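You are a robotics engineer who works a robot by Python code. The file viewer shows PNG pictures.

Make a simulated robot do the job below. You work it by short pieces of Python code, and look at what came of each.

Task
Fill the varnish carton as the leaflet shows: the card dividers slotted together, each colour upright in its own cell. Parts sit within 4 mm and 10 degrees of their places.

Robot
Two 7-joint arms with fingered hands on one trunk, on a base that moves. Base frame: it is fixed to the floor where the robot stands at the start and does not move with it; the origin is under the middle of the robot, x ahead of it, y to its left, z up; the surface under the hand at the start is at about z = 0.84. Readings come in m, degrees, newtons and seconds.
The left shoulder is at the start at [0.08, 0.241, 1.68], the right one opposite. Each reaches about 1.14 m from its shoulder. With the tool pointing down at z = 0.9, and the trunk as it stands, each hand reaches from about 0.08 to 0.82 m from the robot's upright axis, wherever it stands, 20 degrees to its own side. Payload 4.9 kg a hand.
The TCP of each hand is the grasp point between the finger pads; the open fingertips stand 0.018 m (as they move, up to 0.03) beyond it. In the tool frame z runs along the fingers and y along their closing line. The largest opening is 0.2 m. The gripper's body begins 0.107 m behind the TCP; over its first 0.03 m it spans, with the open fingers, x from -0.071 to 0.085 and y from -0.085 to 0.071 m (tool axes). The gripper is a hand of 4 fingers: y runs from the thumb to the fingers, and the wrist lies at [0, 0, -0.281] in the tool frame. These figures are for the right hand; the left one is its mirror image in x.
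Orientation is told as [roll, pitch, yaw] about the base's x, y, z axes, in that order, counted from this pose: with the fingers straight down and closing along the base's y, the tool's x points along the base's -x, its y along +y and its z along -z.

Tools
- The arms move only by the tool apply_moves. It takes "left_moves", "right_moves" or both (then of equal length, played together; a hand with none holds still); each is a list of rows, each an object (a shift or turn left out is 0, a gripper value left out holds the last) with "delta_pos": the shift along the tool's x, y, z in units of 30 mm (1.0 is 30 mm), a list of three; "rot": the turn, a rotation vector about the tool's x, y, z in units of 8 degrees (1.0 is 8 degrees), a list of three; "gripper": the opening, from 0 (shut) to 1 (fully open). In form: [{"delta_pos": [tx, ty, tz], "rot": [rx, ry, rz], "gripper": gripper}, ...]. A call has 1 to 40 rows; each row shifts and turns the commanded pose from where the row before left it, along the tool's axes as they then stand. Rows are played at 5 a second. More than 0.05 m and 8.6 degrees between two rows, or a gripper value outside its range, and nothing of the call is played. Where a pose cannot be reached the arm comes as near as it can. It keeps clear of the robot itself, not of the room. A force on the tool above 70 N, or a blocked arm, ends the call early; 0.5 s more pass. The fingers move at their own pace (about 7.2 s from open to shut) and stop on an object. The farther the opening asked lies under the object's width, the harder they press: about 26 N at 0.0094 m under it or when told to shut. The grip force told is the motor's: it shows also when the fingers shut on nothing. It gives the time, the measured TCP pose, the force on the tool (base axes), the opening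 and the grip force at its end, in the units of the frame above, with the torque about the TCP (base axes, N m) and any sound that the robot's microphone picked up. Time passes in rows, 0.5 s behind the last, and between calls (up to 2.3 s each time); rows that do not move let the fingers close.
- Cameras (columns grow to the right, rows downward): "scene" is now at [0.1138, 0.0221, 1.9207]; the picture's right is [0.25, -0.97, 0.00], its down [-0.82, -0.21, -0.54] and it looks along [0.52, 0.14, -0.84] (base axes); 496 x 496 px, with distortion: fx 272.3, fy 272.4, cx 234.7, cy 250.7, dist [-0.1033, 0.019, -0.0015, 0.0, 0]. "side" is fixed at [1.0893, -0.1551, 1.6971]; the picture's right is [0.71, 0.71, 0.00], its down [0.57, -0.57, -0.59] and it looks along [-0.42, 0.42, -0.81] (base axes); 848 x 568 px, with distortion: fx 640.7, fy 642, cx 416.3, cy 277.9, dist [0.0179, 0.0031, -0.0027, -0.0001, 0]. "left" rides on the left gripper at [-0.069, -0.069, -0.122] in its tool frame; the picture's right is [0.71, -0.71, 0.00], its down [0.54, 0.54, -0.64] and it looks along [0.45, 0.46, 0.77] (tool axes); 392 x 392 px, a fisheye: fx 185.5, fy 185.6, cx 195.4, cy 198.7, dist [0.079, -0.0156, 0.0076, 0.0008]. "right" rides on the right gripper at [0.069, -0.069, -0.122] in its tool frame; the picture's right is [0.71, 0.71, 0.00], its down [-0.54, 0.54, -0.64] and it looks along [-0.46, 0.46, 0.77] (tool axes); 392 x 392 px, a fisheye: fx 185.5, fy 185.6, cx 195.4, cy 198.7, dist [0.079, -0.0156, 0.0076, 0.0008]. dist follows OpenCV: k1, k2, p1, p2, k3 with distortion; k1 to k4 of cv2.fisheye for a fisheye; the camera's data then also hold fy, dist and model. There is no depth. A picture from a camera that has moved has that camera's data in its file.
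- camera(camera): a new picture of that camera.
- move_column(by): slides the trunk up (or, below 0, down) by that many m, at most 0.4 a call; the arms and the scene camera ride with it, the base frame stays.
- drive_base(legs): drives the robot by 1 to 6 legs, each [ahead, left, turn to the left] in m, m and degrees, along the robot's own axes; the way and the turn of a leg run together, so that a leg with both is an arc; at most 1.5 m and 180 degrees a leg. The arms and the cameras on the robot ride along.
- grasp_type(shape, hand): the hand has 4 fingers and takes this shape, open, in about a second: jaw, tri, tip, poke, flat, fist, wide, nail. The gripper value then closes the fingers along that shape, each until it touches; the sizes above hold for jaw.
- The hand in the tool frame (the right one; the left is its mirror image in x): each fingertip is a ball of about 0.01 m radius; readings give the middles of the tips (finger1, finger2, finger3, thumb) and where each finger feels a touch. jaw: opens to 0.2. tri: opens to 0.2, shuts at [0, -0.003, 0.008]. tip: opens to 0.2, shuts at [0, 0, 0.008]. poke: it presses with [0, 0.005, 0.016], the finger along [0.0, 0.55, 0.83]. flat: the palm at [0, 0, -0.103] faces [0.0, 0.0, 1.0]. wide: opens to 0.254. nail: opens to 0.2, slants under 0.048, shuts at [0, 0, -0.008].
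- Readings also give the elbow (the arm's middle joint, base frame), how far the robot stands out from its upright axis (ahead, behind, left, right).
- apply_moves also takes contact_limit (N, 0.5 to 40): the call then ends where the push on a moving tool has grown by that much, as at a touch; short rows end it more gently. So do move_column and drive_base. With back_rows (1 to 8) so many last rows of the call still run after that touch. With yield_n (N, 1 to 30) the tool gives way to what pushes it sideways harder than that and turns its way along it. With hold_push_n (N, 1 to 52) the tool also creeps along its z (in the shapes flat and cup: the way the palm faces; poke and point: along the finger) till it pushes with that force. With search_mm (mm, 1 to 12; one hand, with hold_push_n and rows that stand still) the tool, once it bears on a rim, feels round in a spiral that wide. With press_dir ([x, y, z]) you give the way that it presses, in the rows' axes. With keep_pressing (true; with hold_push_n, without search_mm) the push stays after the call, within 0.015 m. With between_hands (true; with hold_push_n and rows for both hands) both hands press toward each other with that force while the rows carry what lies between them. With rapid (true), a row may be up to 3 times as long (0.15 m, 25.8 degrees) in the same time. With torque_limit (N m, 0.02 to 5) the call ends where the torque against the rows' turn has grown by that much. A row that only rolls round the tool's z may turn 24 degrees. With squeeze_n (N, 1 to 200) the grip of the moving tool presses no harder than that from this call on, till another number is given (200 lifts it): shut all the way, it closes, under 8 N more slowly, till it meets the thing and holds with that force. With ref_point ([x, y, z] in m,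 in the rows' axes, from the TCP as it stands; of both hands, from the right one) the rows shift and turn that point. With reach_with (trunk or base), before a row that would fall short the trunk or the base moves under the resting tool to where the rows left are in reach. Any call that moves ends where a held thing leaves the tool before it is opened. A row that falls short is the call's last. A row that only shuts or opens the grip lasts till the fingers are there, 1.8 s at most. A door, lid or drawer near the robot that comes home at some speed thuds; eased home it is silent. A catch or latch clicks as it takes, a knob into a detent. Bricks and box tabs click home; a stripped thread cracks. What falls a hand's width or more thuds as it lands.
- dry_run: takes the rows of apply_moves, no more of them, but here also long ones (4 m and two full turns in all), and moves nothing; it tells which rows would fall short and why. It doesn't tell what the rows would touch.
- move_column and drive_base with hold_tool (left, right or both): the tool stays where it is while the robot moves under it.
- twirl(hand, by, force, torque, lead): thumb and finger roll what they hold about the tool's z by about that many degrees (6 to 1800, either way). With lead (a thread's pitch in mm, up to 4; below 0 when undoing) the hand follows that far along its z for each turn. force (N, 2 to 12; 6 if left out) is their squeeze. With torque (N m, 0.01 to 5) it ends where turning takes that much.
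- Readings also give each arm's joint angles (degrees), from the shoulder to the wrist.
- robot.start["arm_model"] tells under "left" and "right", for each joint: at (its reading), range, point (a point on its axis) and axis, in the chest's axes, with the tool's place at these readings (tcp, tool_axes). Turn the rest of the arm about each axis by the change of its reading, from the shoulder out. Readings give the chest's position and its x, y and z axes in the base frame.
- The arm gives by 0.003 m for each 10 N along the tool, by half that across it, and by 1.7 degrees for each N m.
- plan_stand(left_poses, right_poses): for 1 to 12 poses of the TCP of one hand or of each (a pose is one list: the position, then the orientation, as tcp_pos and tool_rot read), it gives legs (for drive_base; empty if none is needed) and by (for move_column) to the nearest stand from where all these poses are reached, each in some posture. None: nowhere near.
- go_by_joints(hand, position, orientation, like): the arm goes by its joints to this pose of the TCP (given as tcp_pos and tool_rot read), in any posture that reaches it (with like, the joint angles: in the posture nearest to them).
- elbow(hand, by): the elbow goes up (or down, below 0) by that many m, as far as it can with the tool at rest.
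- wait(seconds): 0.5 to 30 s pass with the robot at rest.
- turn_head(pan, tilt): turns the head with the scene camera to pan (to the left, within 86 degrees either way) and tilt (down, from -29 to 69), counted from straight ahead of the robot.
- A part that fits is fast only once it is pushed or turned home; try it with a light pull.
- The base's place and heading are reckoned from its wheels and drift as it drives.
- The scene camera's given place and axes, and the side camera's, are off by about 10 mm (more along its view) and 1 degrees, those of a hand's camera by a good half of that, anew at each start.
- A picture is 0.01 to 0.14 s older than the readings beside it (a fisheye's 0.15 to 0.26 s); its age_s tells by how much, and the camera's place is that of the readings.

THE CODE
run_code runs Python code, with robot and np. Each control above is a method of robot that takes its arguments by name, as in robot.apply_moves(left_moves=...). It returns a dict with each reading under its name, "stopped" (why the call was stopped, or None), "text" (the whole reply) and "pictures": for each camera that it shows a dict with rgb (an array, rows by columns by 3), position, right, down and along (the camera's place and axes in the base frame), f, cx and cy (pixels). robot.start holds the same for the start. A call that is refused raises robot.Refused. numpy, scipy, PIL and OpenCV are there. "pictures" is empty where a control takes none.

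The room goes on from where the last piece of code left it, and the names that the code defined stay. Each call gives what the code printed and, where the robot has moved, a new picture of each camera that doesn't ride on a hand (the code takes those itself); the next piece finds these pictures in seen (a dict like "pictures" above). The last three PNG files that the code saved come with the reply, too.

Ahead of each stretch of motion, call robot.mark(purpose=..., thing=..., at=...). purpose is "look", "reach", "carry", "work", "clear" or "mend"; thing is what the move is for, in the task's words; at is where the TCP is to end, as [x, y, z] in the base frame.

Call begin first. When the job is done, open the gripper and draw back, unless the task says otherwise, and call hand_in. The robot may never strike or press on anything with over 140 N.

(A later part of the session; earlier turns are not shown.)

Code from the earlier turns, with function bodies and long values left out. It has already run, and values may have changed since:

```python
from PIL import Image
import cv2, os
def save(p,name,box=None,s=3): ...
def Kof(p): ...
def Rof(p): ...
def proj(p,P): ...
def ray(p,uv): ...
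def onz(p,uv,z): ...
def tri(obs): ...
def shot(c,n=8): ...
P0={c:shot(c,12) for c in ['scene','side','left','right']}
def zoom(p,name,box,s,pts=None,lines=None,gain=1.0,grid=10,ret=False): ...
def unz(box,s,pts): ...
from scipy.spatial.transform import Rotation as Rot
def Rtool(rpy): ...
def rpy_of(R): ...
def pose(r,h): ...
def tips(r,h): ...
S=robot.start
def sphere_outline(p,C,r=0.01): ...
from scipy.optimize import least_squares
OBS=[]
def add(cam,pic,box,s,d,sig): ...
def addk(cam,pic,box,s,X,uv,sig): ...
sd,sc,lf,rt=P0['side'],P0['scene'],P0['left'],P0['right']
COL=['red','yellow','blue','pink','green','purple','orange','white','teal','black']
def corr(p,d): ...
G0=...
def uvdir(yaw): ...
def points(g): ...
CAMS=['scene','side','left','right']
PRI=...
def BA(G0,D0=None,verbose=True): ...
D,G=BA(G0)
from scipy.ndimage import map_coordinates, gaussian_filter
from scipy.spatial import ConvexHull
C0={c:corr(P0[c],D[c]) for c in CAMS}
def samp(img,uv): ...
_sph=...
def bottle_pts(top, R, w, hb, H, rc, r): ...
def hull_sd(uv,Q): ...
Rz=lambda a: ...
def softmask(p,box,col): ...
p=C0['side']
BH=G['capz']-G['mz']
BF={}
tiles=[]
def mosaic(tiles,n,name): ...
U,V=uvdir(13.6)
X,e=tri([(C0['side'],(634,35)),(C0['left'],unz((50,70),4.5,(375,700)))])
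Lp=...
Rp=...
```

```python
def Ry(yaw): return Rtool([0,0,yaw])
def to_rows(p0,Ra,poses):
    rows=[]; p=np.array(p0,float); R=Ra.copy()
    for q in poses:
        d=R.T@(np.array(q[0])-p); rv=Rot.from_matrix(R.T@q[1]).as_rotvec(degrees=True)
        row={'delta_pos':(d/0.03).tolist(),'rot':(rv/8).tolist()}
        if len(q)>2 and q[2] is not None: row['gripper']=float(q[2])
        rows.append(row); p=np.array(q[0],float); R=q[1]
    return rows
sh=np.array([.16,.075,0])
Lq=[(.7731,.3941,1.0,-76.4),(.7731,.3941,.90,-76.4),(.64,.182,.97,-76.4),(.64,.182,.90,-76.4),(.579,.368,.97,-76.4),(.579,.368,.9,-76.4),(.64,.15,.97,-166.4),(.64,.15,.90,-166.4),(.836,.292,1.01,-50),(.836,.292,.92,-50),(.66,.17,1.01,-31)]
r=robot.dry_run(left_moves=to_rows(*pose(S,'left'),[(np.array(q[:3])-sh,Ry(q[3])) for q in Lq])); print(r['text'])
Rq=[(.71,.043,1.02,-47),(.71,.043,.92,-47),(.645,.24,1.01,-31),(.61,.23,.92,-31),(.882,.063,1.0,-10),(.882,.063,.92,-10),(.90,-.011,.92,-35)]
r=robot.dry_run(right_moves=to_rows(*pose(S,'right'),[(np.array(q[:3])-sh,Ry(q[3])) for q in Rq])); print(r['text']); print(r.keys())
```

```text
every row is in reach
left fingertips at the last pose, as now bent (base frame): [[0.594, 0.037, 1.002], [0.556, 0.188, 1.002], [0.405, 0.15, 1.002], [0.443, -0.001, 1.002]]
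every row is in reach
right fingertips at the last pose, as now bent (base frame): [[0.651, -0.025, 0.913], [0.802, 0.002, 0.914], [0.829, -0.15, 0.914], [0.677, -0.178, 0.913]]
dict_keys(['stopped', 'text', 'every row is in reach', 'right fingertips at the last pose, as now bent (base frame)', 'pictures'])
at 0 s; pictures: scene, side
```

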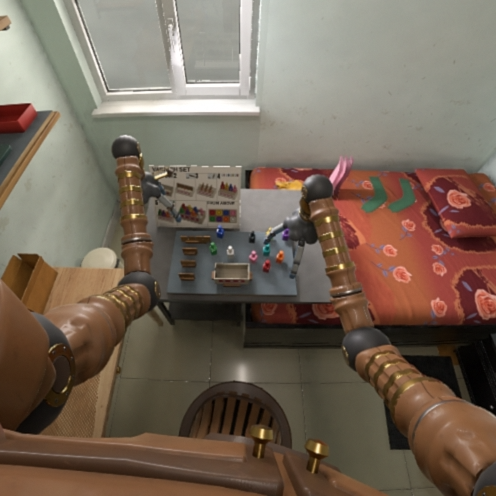

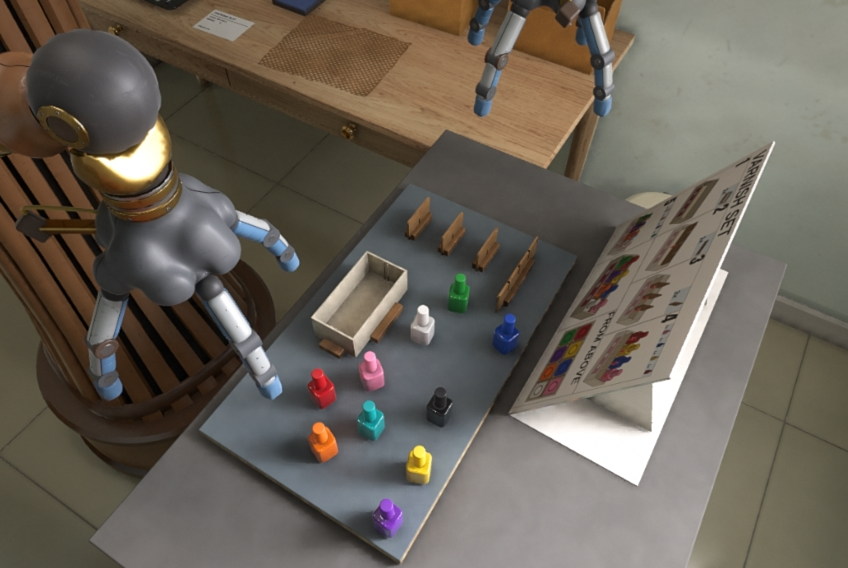

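```python
CMD={h:pose(S,h) for h in('left','right')}
def ease(t): t=np.clip(t,0,1); return t*t*(3-2*t)
def traj(start,subs,grip=None,n=None):
    # subs: (pos, R or yaw, first row, rows); overlapping sub-moves blend
    N=n or max(s[2]+s[3] for s in subs); out=[]
    for k in range(1,N+1):
        p=start[0].copy(); R=start[1].copy(); pp,Rp_=start
        for q,Rq_,a,m in subs:
            q=np.array(q,float); Rq_=Rp_ if Rq_ is None else (Ry(Rq_) if np.isscalar(Rq_) else Rq_); s=ease((k-a)/m)
            p=p+s*(q-pp); R=Rot.from_rotvec(s*Rot.from_matrix(Rq_@Rp_.T).as_rotvec()).as_matrix()@R; pp,Rp_=q,Rq_
        out.append((p,R,(grip or {}).get(k-1)))
    return out
def show(r,hs=('left','right')):
    print('t',r['clock'],'stopped',r['stopped'],{k:v for k,v in r.items() if 'sound' in k or 'touch' in k or 'heard' in k})
    for h in hs: print(h,r[h+'_tcp_pos'],r[h+'_tool_rot'],'F',r[h+'_ft_force'],'M',r[h+'_moment'],'open',r[h+'_opening'],'ff',r[h+'_finger_force'],'\n  tips',r[h+'_fingertips'],'\n  q',r[h+'_joint angles'],'cmd',CMD[h][0],rpy_of(CMD[h][1]))
def play(T,dry=False,**kw):
    global LAST
    a={h+'_moves':to_rows(*CMD[h],t) for h,t in T.items()}
    for rows in a.values():
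        assert len(rows)<=40
        assert max(np.linalg.norm(w['rot']) for w in rows)*8<8.55 and max(np.linalg.norm(w['delta_pos']) for w in rows)*.03<.0495,'too fast'
    d=robot.dry_run(**a)
    if dry: print(d['text']); return
    assert d['text'].startswith('every row is in reach'),d['text']
    r=robot.apply_moves(**a,**kw); LAST=r
    for h,t in T.items(): CMD[h]=pose(r,h) if r['stopped'] else (t[-1][0],t[-1][1])
    show(r,list(T)); return r
robot.mark(purpose='reach',thing='long card divider',at=[.777,.377,.903])
r=robot.grasp_type(shape='tip',hand='left'); show(r,['left'])
T={'left':traj(CMD['left'],[((.617,.302,1.03),-76.4,0,16)],{0:.13}),'right':traj(CMD['right'],[((.53,-.16,1.05),-45,0,16)],{0:.19})}
r=play(T); print(r['text'])
P1={c:shot(c) for c in CAMS}; S1=r
zoom(P1['left'],'a.png',(0,0,392,392),3,grid=50)
```

```text
t 0.9 stopped None {}
left [0.6718, 0.5008, 1.1569] [-0.1, 0.1, 0.0] F [-0.3, -0.4, -0.4] M [0.02, -0.02, 0.03] open 0.1997 ff 0.0 
  tips [[-0.1419, 0.0005, -0.0096], [-0.0007, 0.1096, 0.0076], [0.1399, 0.0004, -0.0082], [0.0, -0.11, 0.0077]] 
  q [20.5, 28.4, 4.6, 86.4, -2.3, -114.6, 64.4] cmd [0.6722 0.5011 1.1573] [-0.1  0.1  0. ]
t 5.2 stopped None {}
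left [0.6151, 0.301, 1.0301] [0.1, 0.1, -76.4] F [0.4, 0.1, 0.3] M [0.01, -0.01, 0.02] open 0.0257 ff 0.0 
  tips [[-0.1461, -0.0001, -0.0132], [-0.0001, 0.0225, 0.008], [0.1457, 0.0, -0.0135], [-0.0001, -0.0227, 0.0096]] 
  q [16.1, 11.1, -11.5, 93.9, 2.2, -104.5, 9.3] cmd [0.617 0.302 1.03 ] [  0.    0.  -76.4]
right [0.5297, -0.1609, 1.0511] [0.0, 0.3, -45.1] F [-0.4, -0.6, -0.4] M [0.05, 0.03, -0.01] open 0.0385 ff 0.1 
  tips [[0.0285, 0.0, 0.0084], [-0.0001, 0.0288, 0.0084], [-0.0288, -0.0006, 0.0085], [0.0002, -0.0286, 0.0086]] 
  q [10.6, 1.1, -20.9, 108.7, 0.7, -109.6, -34.5] cmd [ 0.53 -0.16  1.05] [  0.   0. -45.]
clock: 5.2
left_tcp_pos: [0.6151, 0.301, 1.0301]
left_tool_rot: [0.1, 0.1, -76.4]
left_ft_force: [0.4, 0.1, 0.3]
left_moment: [0.01, -0.01, 0.02]
left_opening: 0.0257
left_finger_force: 0.0
left_shape: tip
left_fingertips: [[-0.1461, -0.0001, -0.0132], [-0.0001, 0.0225, 0.008], [0.1457, 0.0, -0.0135], [-0.0001, -0.0227, 0.0096]]
left_joint angles: [16.1, 11.1, -11.5, 93.9, 2.2, -104.5, 9.3]
left_elbow: [0.2026, 0.2705, 1.2466]
right_tcp_pos: [0.5297, -0.1609, 1.0511]
right_tool_rot: [0.0, 0.3, -45.1]
right_ft_force: [-0.4, -0.6, -0.4]
right_moment: [0.05, 0.03, -0.01]
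right_opening: 0.0385
right_finger_force: 0.1
right_shape: jaw
right_fingertips: [[0.0285, 0.0, 0.0084], [-0.0001, 0.0288, 0.0084], [-0.0288, -0.0006, 0.0085], [0.0002, -0.0286, 0.0086]]
right_joint angles: [10.6, 1.1, -20.9, 108.7, 0.7, -109.6, -34.5]
right_elbow: [0.1297, -0.2321, 1.2321]
left joints allow a turn about the tool's z of: [190.0, -170.0]
right joints allow a turn about the tool's z of: [200.0, -130.0]
trunk travel left (down, up): [-0.698, 0.142]
robot x, y, heading: [0.0015, 0.0004, 0.0]
stands out: [0.693, 0.3, 0.458, 0.332]
chest position: [0.0045, -0.0003, 1.6798]
chest axes: [[1.0, 0.0, -0.0032], [0.0, 1.0, -0.0004], [0.0032, 0.0004, 1.0]]
head pan, tilt: [14.7, 57.4]
at 5 s; pictures: scene, side, a.png
```

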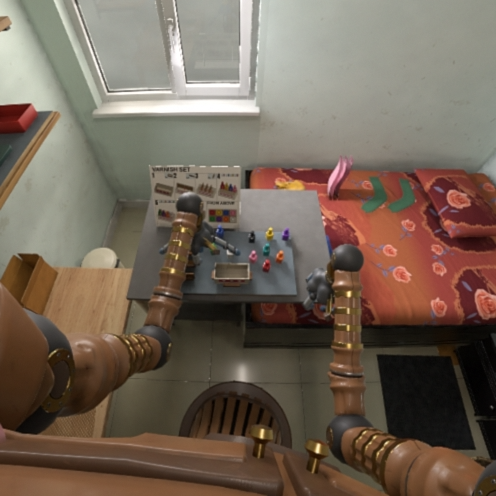

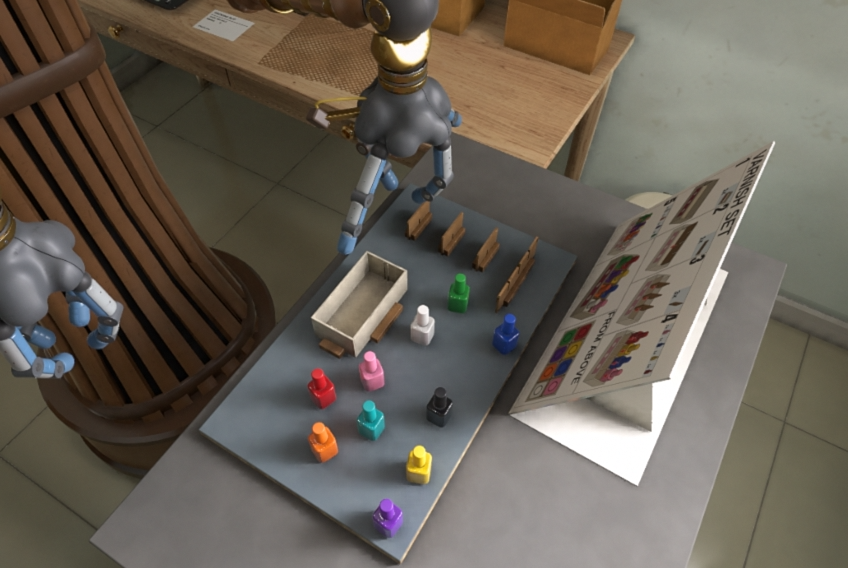

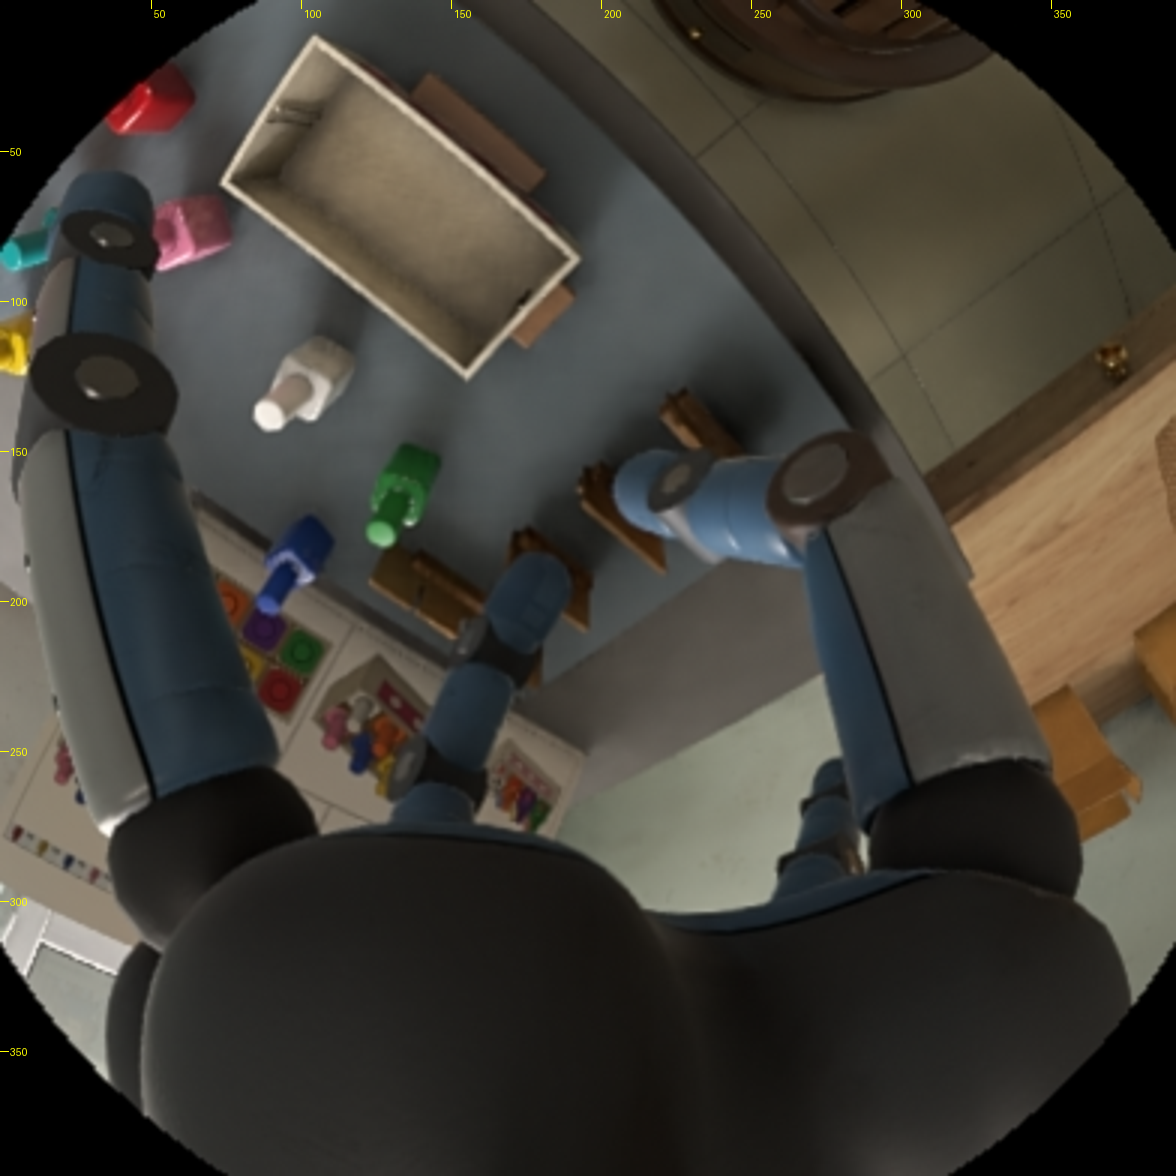

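```python
C1={c:corr(P1[c],D[c]) for c in CAMS}
PP=points(G)
zoom(P1['left'],'a.png',(60,0,210,150),8,pts=proj(C1['left'],[PP[k] for k in('FL','FR','BL','BR','white')]))
zoom(P1['left'],'b.png',(70,120,310,290),6,gain=1.4,pts=proj(C1['left'],[PP[k] for k in('green','blue','s2l','s2r','s3l','s3r','s1r','Lr','Ll')]),lines=[sphere_outline(C1['left'],c) for c in tips(S1,'left')])
zoom(P1['side'],'c.png',(300,80,480,260),7,lines=[sphere_outline(C1['side'],c) for c in tips(S1,'left')])
print(P1['left']['position'],pose(S1,'left')[0]+pose(S1,'left')[1]@[-.069,-.069,-.122])
for PS,SS in((P0,S),(P1,S1)):
    for h in('left','right'):
        p_,R_=pose(SS,h); print(h,R_.T@(PS[h]['position']-p_),(Rof(PS[h])@R_).ravel())
r=robot.camera(camera='left'); print(r['text'])
```

```text
[0.5657 0.2182 1.1529] [0.5641 0.2175 1.1519]
left [-0.0703 -0.0695 -0.1218] [ 0.7074 -0.7068  0.0012  0.5422  0.5416 -0.6424  0.4534  0.455   0.7664]
right [ 0.0673 -0.07   -0.1225] [ 0.7072  0.707  -0.0001 -0.5412  0.5413 -0.6435 -0.4549  0.4551  0.7655]
left [-0.0686 -0.0673 -0.123 ] [ 0.7066 -0.7076 -0.0013  0.5422  0.5426 -0.6416  0.4547  0.4526  0.767 ]
right [ 0.0686 -0.0689 -0.1216] [ 0.7075  0.7067 -0.0018 -0.5414  0.5404 -0.6441 -0.4543  0.4567  0.7649]
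taken
at 5 s; pictures: a.png, b.png, c.png
```

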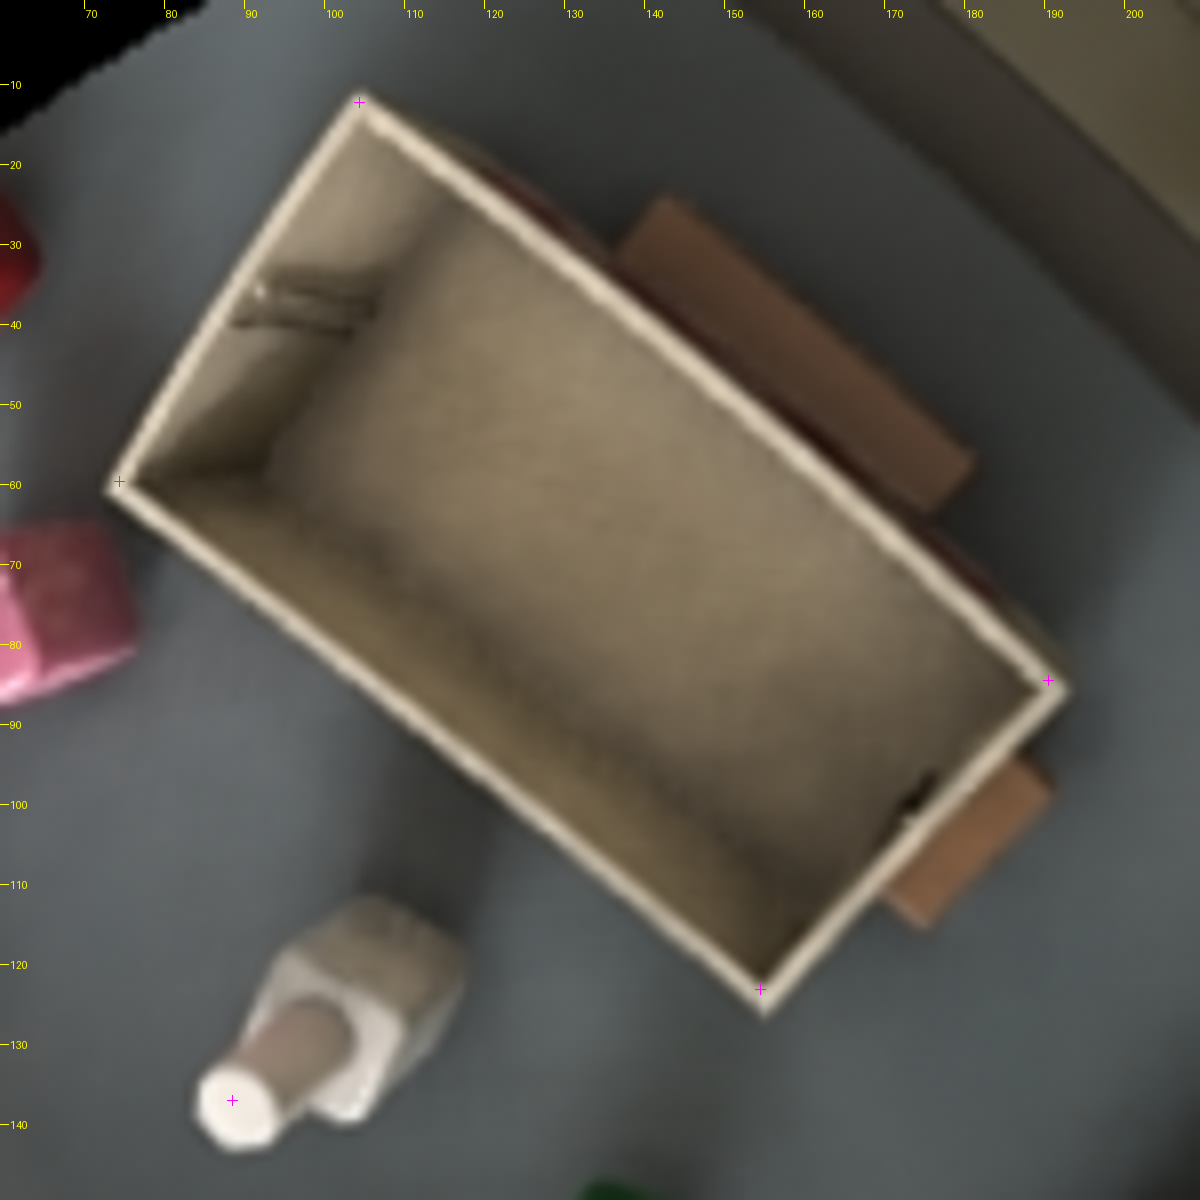

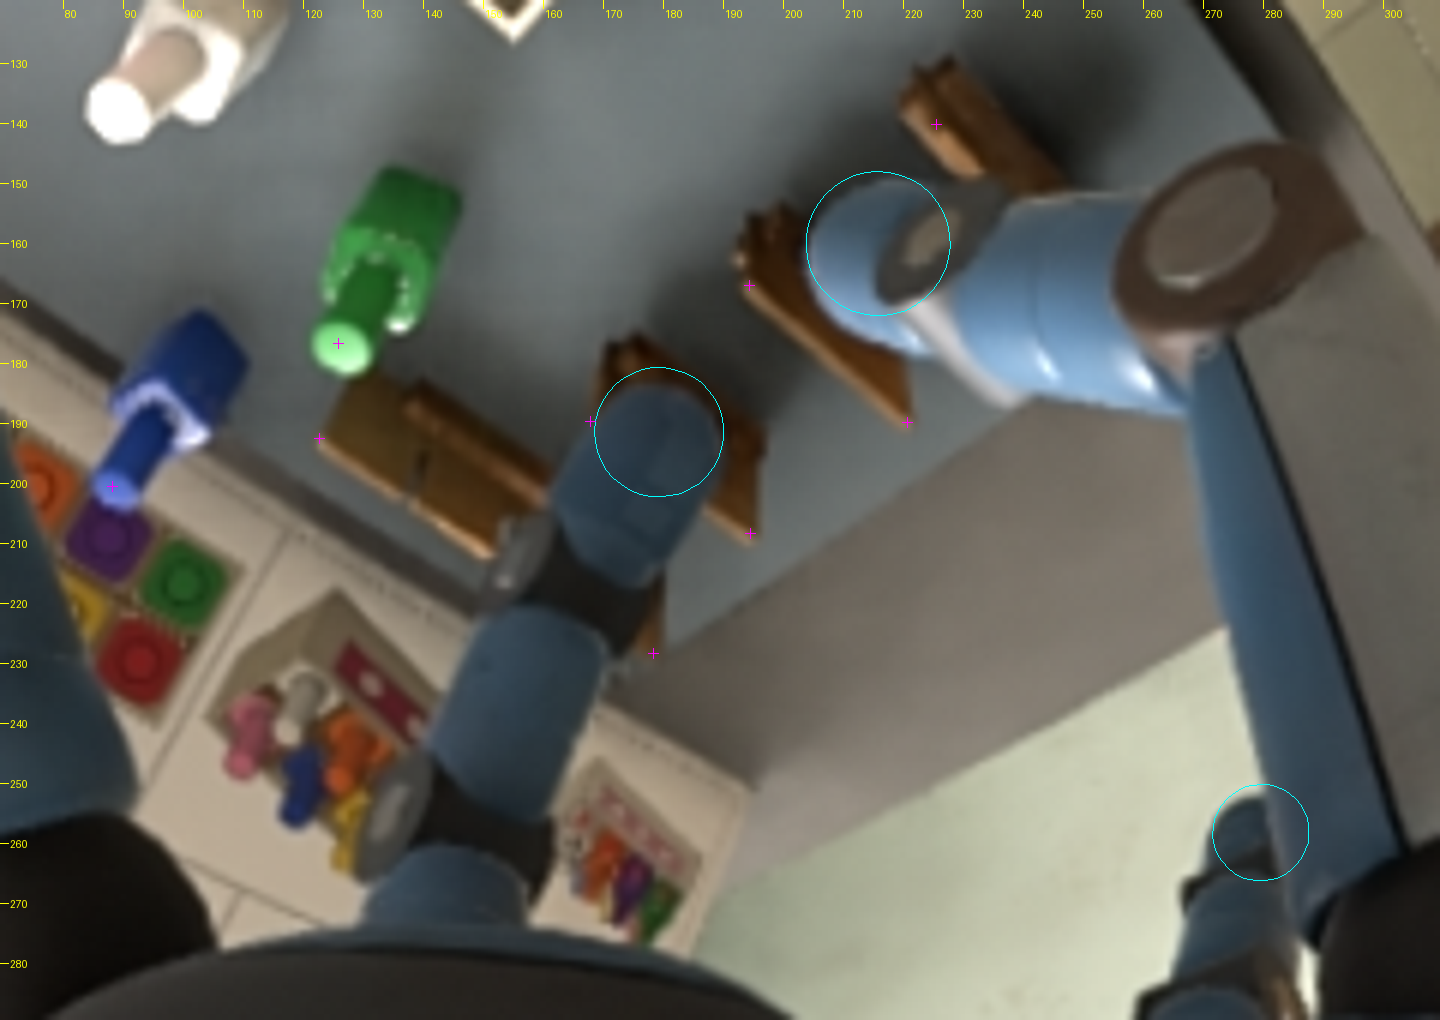

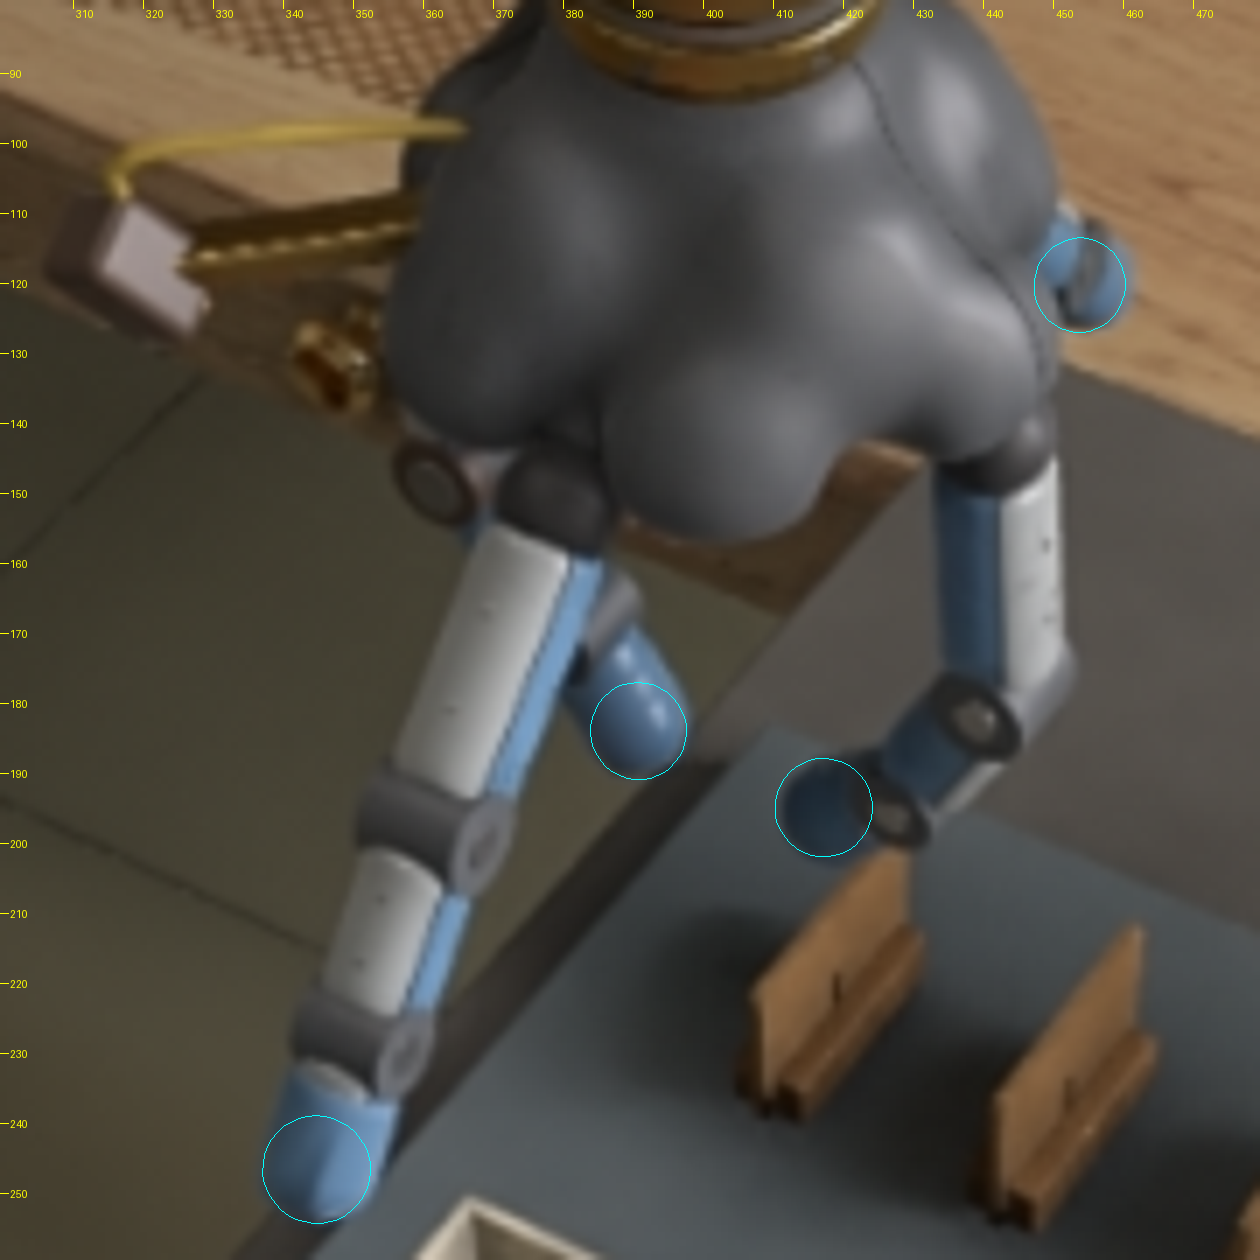

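```python
s40,c40=np.sin(np.radians(40)),np.cos(np.radians(40)); q2=np.sqrt(.5)
MP={'left':np.array([-.069,-.069,-.122]),'right':np.array([.069,-.069,-.122])}
MR={'left':np.array([[q2,-q2,0],[q2*c40,q2*c40,-s40],[q2*s40,q2*s40,c40]]),'right':np.array([[q2,q2,0],[-q2*c40,q2*c40,-s40],[-q2*s40,q2*s40,c40]])}
def cpose(pic,h):
    R=Rof(pic).T@MR[h]; return np.array(pic['position'])-R@MP[h],R
def ctips(pic,r,h):
    p,R=cpose(pic,h); return p+np.array(r[h+'_fingertips'])@R.T
for PS in(P0,P1):
    for h in('left','right'): p_,R_=cpose(PS[h],h); print(h,p_,rpy_of(R_))
OBS[:]=[o for o in OBS if isinstance(o[2],str)]
TL,TR=ctips(lf,S,'left'),ctips(rt,S,'right')
for X,uv in zip(TL,[(180,114),(369,744),(951,745),(1143,111)]): addk('left',lf,(50,70),4.5,X,uv,2.5)
for X,uv in zip(TR[[0,2,3]],[(1165,150),(386,758),(210,135)]): addk('right',rt,(50,70),4.5,X,uv,2.5)
for X,uv in zip(TR[[1,2,3]],[(1048,210),(955,838),(150,842)]): addk('side',sd,(80,220),5,X,uv,2)
for X,uv in zip(TL,[(914,645),(798,226),(151,228),(193,648)]): addk('side',sd,(450,0),6,X,uv,1.5)
for X,uv in zip(TR[[0,1]],[(1322,560),(1065,218)]): addk('scene',sc,(160,220),10,X,uv,1.0)
add('left',P1['left'],(60,0),8,dict(FR=(360,103),BR=(116,487),BL=(764,1001),FL=(1057,691),white=(238,1108)),0.3)
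add('left',P1['left'],(70,120),6,dict(green=(342,349),blue=(116,492),Lr=(320,443),s2r=(746,288),s2l=(908,427),s3l=(752,540)),0.4)
T1=ctips(P1['left'],S1,'left')
for X,uv in zip(T1[[1,3]],[(655,448),(880,255)]): addk('left',P1['left'],(70,120),6,X,uv,1.0)
for X,uv in zip(T1,[(322,1166),(824,806),(1088,282),(637,727)]): addk('side',P1['side'],(300,80),7,X,uv,.7)
D,G=BA(G,D)
C1={c:corr(P1[c],D[c]) for c in CAMS}
p_,R_=cpose(P1['left'],'left')
for n,a,b in[('f2 DIP',(510,560),(895,818)),('f2 PIP',(390,815),(978,718)),('th PIP',(1210,225),(432,482))]:
    X,e=tri([(C1['left'],unz((70,120),6,a)),(C1['side'],unz((300,80),7,b))]); print(n,R_.T@(X-p_),e)
d=R_.T@ray(C1['left'],unz((70,120),6,(935,238)))[0]; o=R_.T@(C1['left']['position']-p_); print('th DIP',o+d*(-.0115-o[0])/d[0])
PP=points(G)
zoom(P1['right'],'a.png',(0,0,392,392),3.3,grid=50,lines=[sphere_outline(C1['right'],c) for c in ctips(P1['right'],S1,'right')],pts=proj(C1['right'],[PP[k] for k in COL+['FL','FR','BL','BR','mNR','mFR']]),gain=1.3)
```

```text
left [0.6737 0.5007 1.157 ] [-0.0757  0.0302 -0.0255]
right [ 0.6767 -0.0504  1.13  ] [-0.0615  0.0659  0.0069]
left [0.6164 0.3017 1.031 ] [ -0.0149   0.0913 -76.3572]
right [ 0.5302 -0.1608  1.0509] [  0.1424   0.3004 -45.068 ]
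side rms 0.49 [('s2r', (0.0, 1.0)), ('tip', (-2.2, 2.1)), ('tip', (-1.5, 1.1))]
left rms 0.46 [('s3l', (-1.2, -0.2)), ('tip', (1.1, 0.2)), ('tip', (1.3, 0.3))]
right rms 0.45 [('tip', (-1.1, 1.3)), ('tip', (-1.0, 0.4))]
scene rms 0.32 [('tip', (0.3, -1.7))]
left rms 0.35 [('tip', (1.1, 0.1)), ('tip', (0.2, 1.2))]
side rms 0.41 []
scene [-1.5224 -8.1604 -4.1016] [-0.1607 -0.2738  0.197 ] +- [5.3 5.9 3.5] [0.29 0.26 0.17]
side [0.9065 2.3882 3.0986] [0.2574 0.279  0.0096] +- [2.4 2.2 1.9] [0.14 0.14 0.12]
left [-0.8265  6.0968  0.9501] [-0.4368 -0.2247  0.0316] +- [0.8 0.8 0.8] [0.15 0.13 0.11]
right [-5.4777  2.187  -1.9194] [-0.4395  0.2689 -0.229 ] +- [1.5 1.5 1.3] [0.22 0.2  0.17]
{'cx': (0.6405, 0.0005), 'cy': (0.1826, 0.0005), 'cyaw': (13.5784, 0.1429), 'cL': (0.1433, 0.0004), 'cW': (0.0719, 0.0003), 'cz': (0.9053, 0.0008), 'mz': (0.855, 0.0011), 'capz': (0.9291, 0.0007), 'dz': (0.9009, 0.0008), 'mx': (0.719, 0.0007), 'my': (0.201, 0.0006), 'myaw': (13.5791, 0.1196), 'mL': (0.5581, 0.0011), 'mW': (0.3284, 0.001), 'Lx': (0.7741, 0.0005), 'Ly': (0.3945, 0.0006), 'Lyaw': (13.4858, 0.305), 'LL': (0.138, 0.0008), 'pitch': (0.0361, 0.0004), 'sL': (0.0652, 0.0005), 'wall': (0.0029, 0.0004), 's1x': (0.58, 0.0006), 's1y': (0.3681, 0.0006), 's1yaw': (13.087, 0.7573), 's2x': (0.6434, 0.0005), 's2y': (0.3834, 0.0005), 's2yaw': (13.7636, 0.5837), 's3x': (0.7063, 0.0005), 's3y': (0.3982, 0.0006), 's3yaw': (14.3257, 0.669), 'redx': (0.7105, 0.0008), 'redy': (0.0433, 0.0007), 'yellowx': (0.8828, 0.001), 'yellowy': (0.0632, 0.0009), 'bluex': (0.8368, 0.0008), 'bluey': (0.2933, 0.0008), 'pinkx': (0.7406, 0.0008), 'pinky': (0.111, 0.0007), 'greenx': (0.7383, 0.0006), 'greeny': (0.2967, 0.0006), 'purplex': (0.9011, 0.0011), 'purpley': (-0.0107, 0.0009), 'orangex': (0.7708, 0.0009), 'orangey':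 (-0.005, 0.0008), 'whitex': (0.7384, 0.0006), 'whitey': (0.2166, 0.0006), 'tealx': (0.7933, 0.0009), 'tealy': (0.0605, 0.0008), 'blackx': (0.846, 0.0009), 'blacky': (0.1397, 0.0008)}
f2 DIP [-0.0099  0.0441 -0.0083] [array([0.1, 0.2]), array([-0.1,  0.1])]
f2 PIP [-0.0103  0.0621 -0.0458] [array([0.2, 0.3]), array([-0.1,  0.2])]
th PIP [-0.0127 -0.0623 -0.0488] [array([0.2, 0.4]), array([-0.1,  0.1])]
th DIP [-0.0115 -0.0374 -0.0176]
at 5 s; pictures: a.png
```

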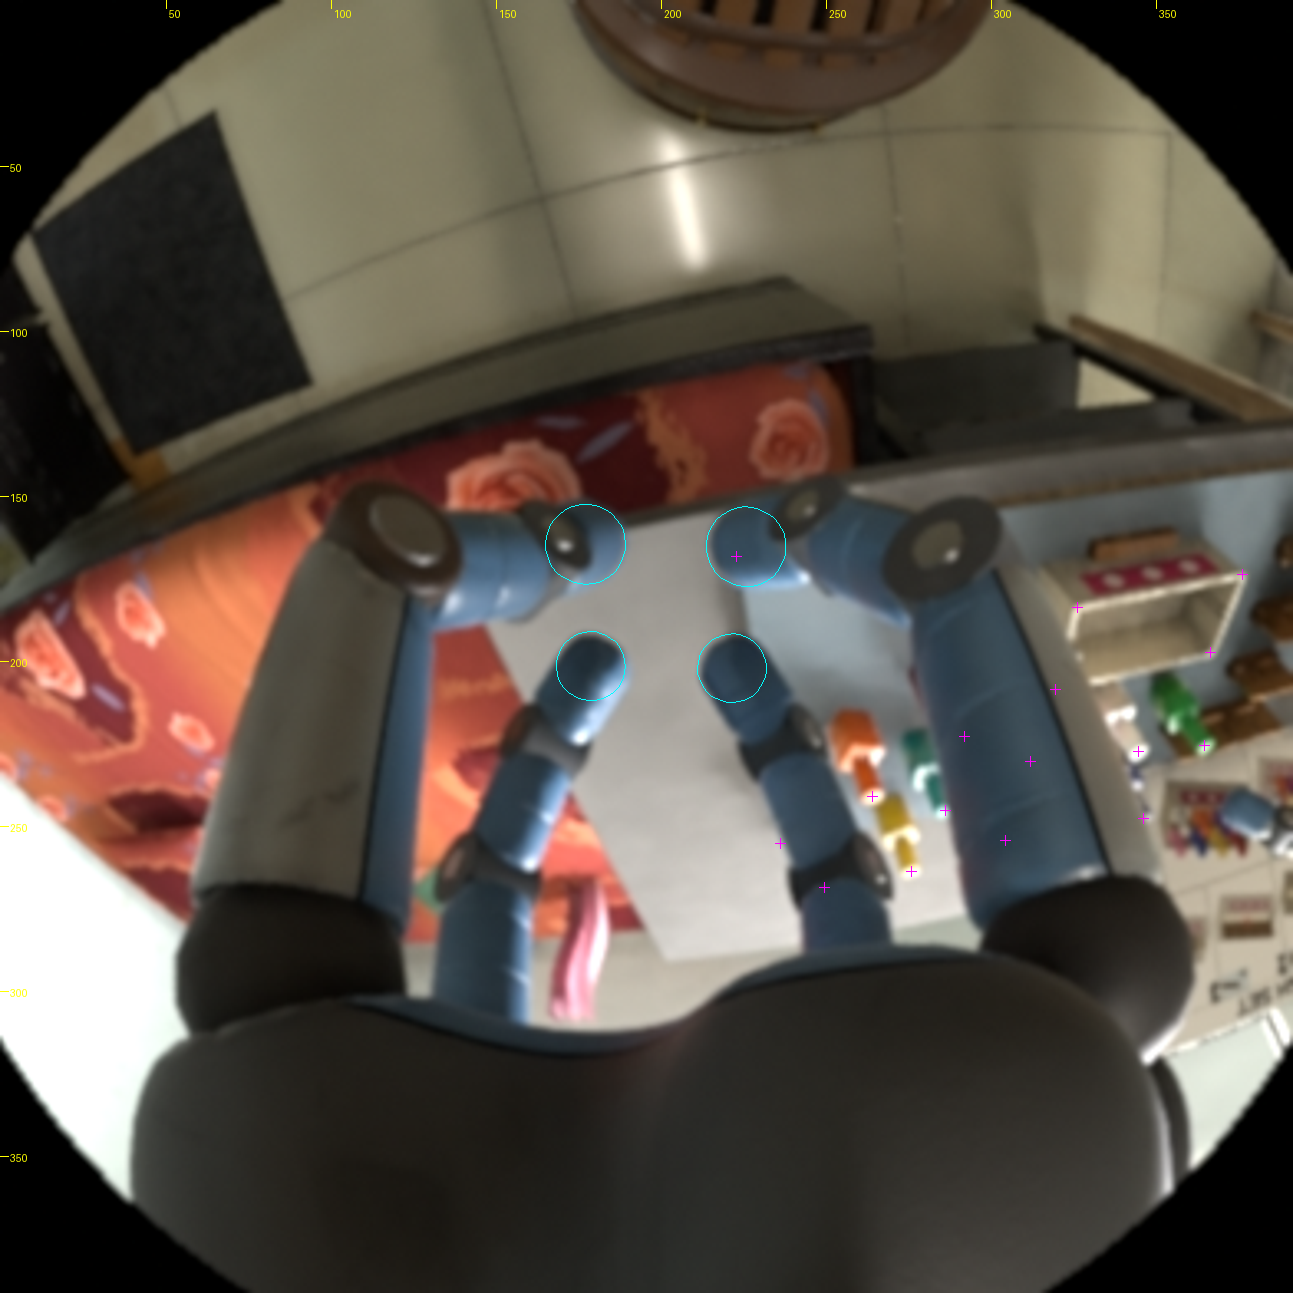

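```python
robot.mark(purpose='reach',thing='long card divider',at=[.777,.377,1.03])
r=robot.drive_base(legs=[[0.16,0.075,0]]); show(r); print(r['robot x, y, heading'],r['chest position'])
P2={c:shot(c) for c in CAMS}; S2=r
for h in('left','right'): p_,R_=cpose(P2[h],h); print(h,p_,rpy_of(R_))
C2={c:corr(P2[c],D[c]) for c in CAMS}
ks=COL+['FL','FR','BL','BR','mNR','mFR','mFL','mNL','Ll','Lr','La','Lb','Lc','s1l','s1r','s2l','s2r','s3l','s3r']
zoom(P2['left'],'a.png',(0,0,392,280),3.6,grid=50,pts=proj(C2['left'],[PP[k] for k in ks]),gain=1.2)
zoom(P2['right'],'b.png',(0,0,392,280),3.6,grid=50,pts=proj(C2['right'],[PP[k] for k in ks]),gain=1.2)
```

```text
t 7.5 stopped None {}
left [0.7766, 0.3794, 1.029] [-0.2, 0.1, -76.0] F [0.6, 0.2, 0.2] M [-0.02, -0.02, 0.02] open 0.0257 ff 0.0 
  tips [[-0.1461, -0.0001, -0.0132], [-0.0001, 0.0225, 0.008], [0.1457, 0.0, -0.0135], [-0.0001, -0.0227, 0.0096]] 
  q [16.1, 11.1, -11.5, 93.8, 2.2, -104.5, 9.3] cmd [0.617 0.302 1.03 ] [  0.    0.  -76.4]
right [0.6921, -0.0826, 1.0511] [0.0, 0.2, -45.0] F [-0.1, -0.1, -0.8] M [-0.01, 0.02, -0.01] open 0.0385 ff 0.0 
  tips [[0.0285, 0.0, 0.0084], [-0.0001, 0.0288, 0.0084], [-0.0288, -0.0006, 0.0085], [0.0002, -0.0286, 0.0086]] 
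  q [10.6, 1.1, -20.9, 108.7, 0.7, -109.6, -34.5] cmd [ 0.53 -0.16  1.05] [  0.   0. -45.]
[0.1622, 0.0769, 0.2] [0.1677, 0.0772, 1.6791]
left [0.778  0.3788 1.0311] [ -0.0467   0.1242 -76.1427]
right [ 0.6924 -0.0825  1.0508] [  0.0397   0.3812 -44.775 ]
at 8 s; pictures: scene, side, a.png, b.png
```

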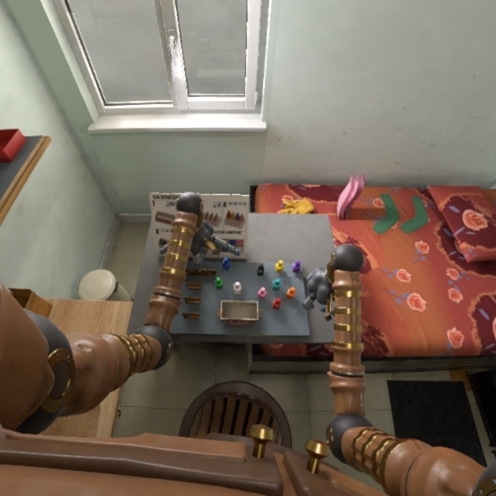

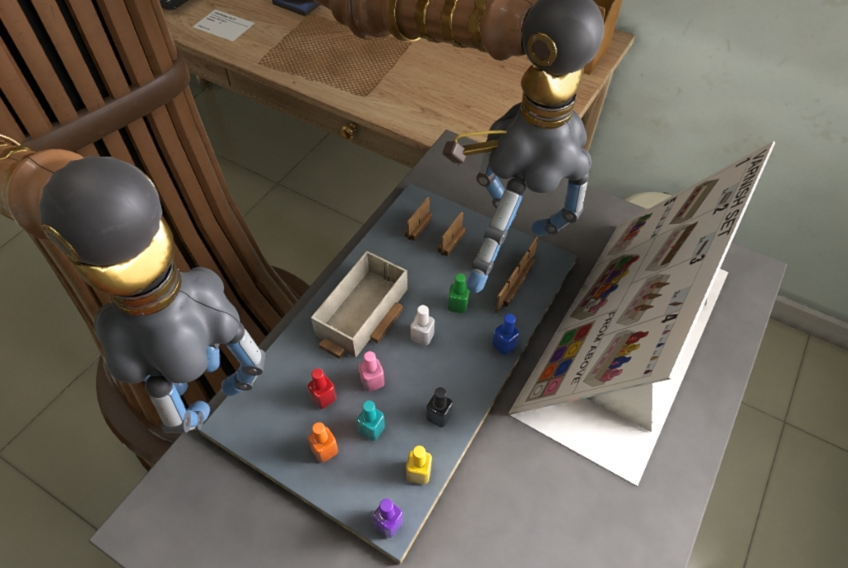

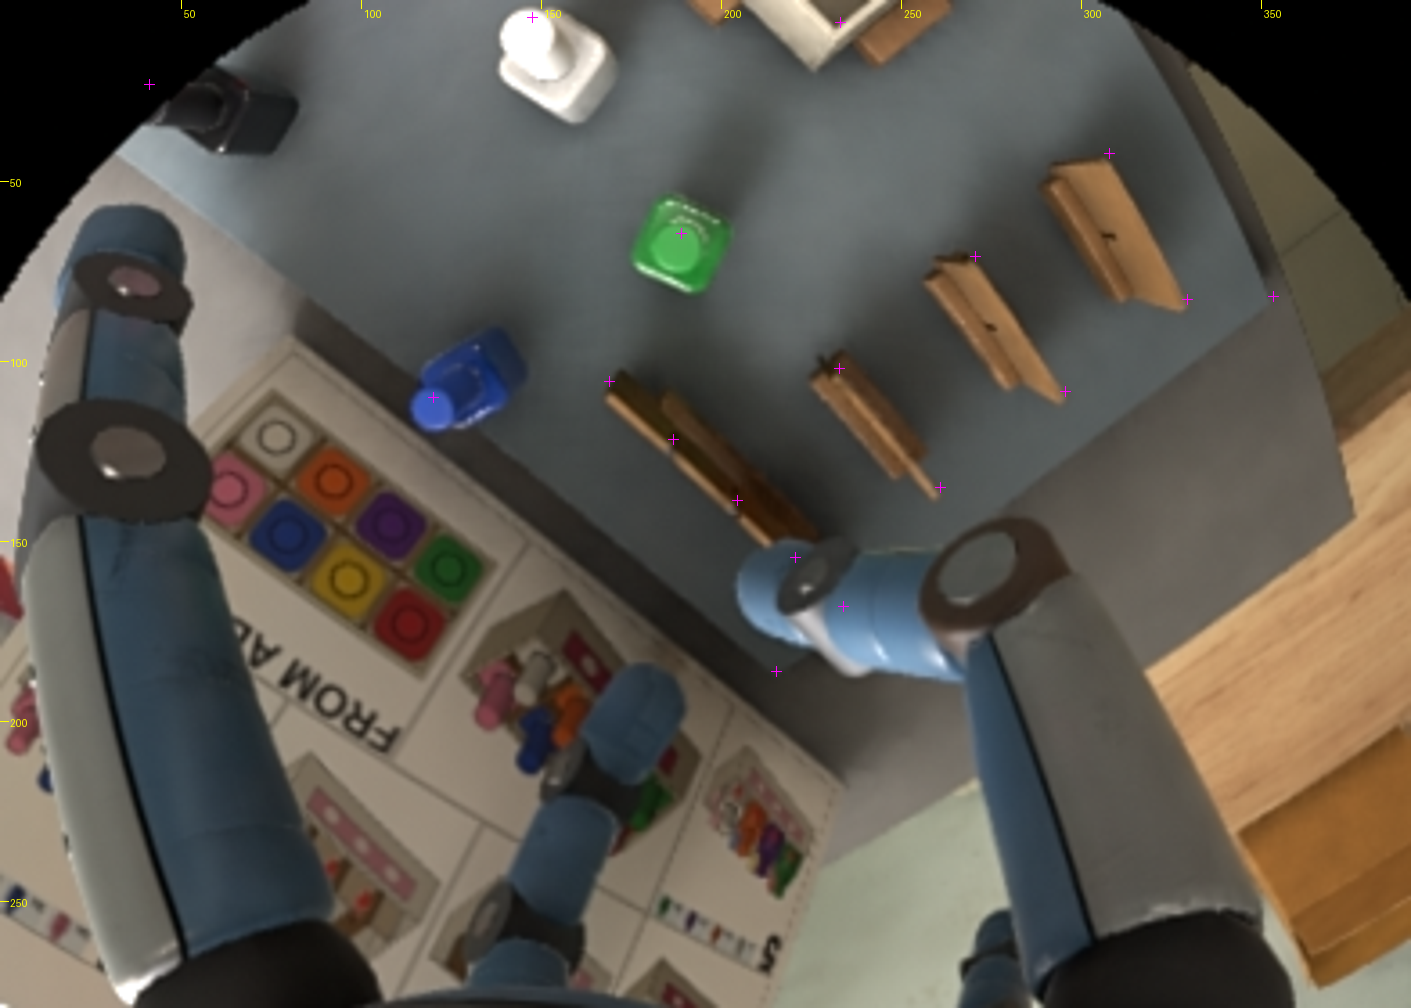

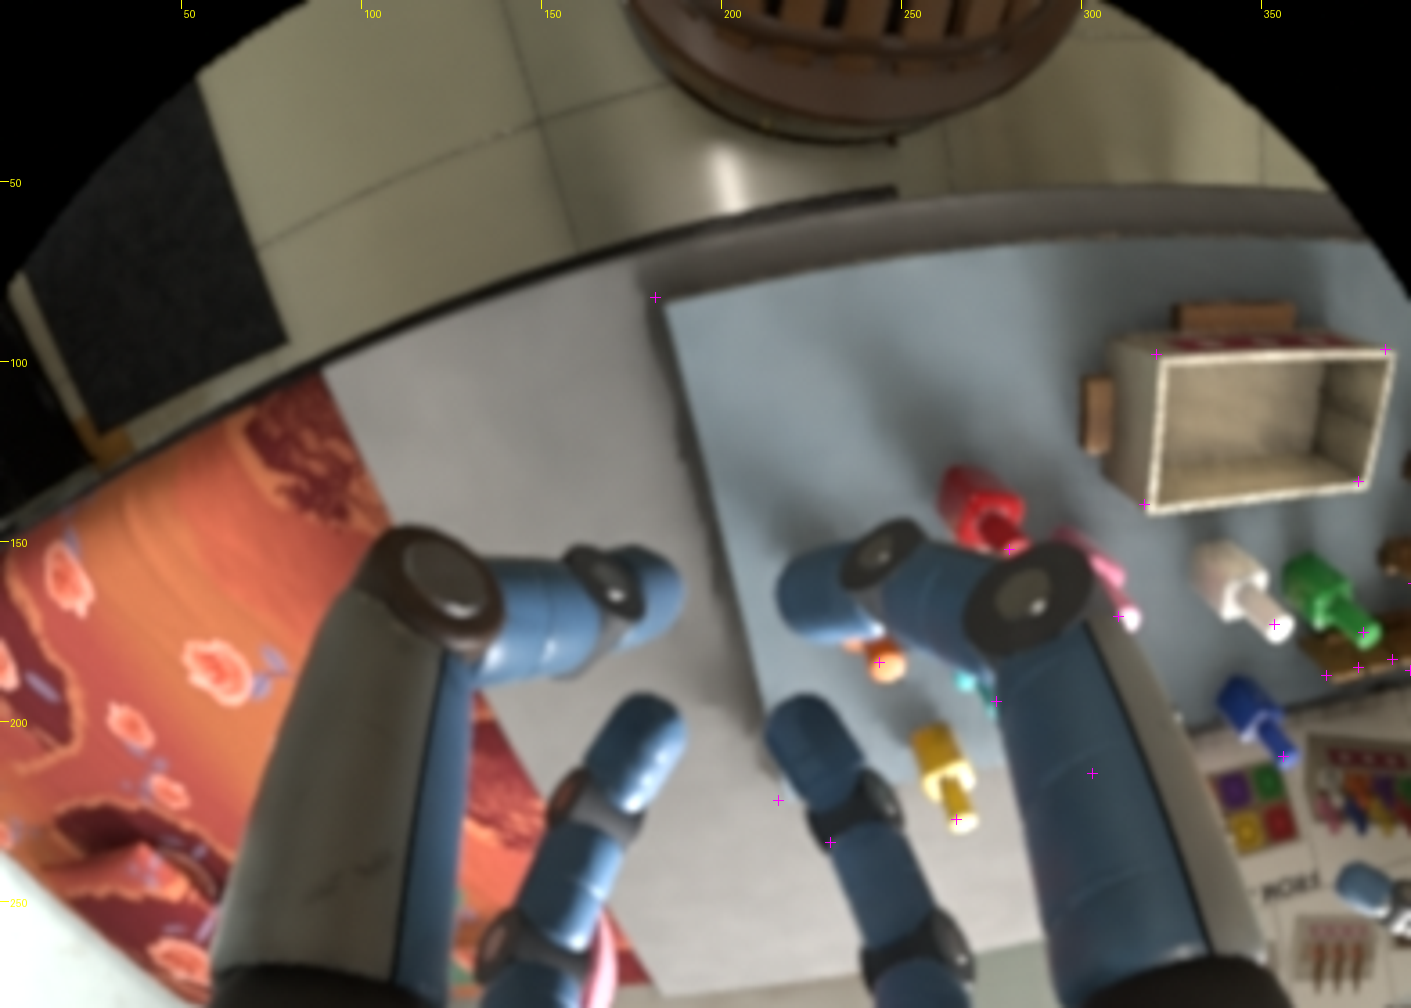

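```python
zoom(P2['left'],'a.png',(105,0,365,160),5.6,gain=1.2)
zoom(P2['right'],'b.png',(150,75,392,240),6,gain=1.1)
t1=zoom(P2['side'],None,(460,170,600,300),6,ret=True,gain=1.3,lines=[sphere_outline(C2['side'],c) for c in ctips(P2['left'],S2,'left')])
t2=zoom(P2['side'],None,(170,330,270,440),6,ret=True,gain=1.3,lines=[sphere_outline(C2['side'],c) for c in ctips(P2['right'],S2,'right')])
mosaic([t1,t2],2,'c.png')
```

```text
at 8 s; pictures: a.png, b.png, c.png
```

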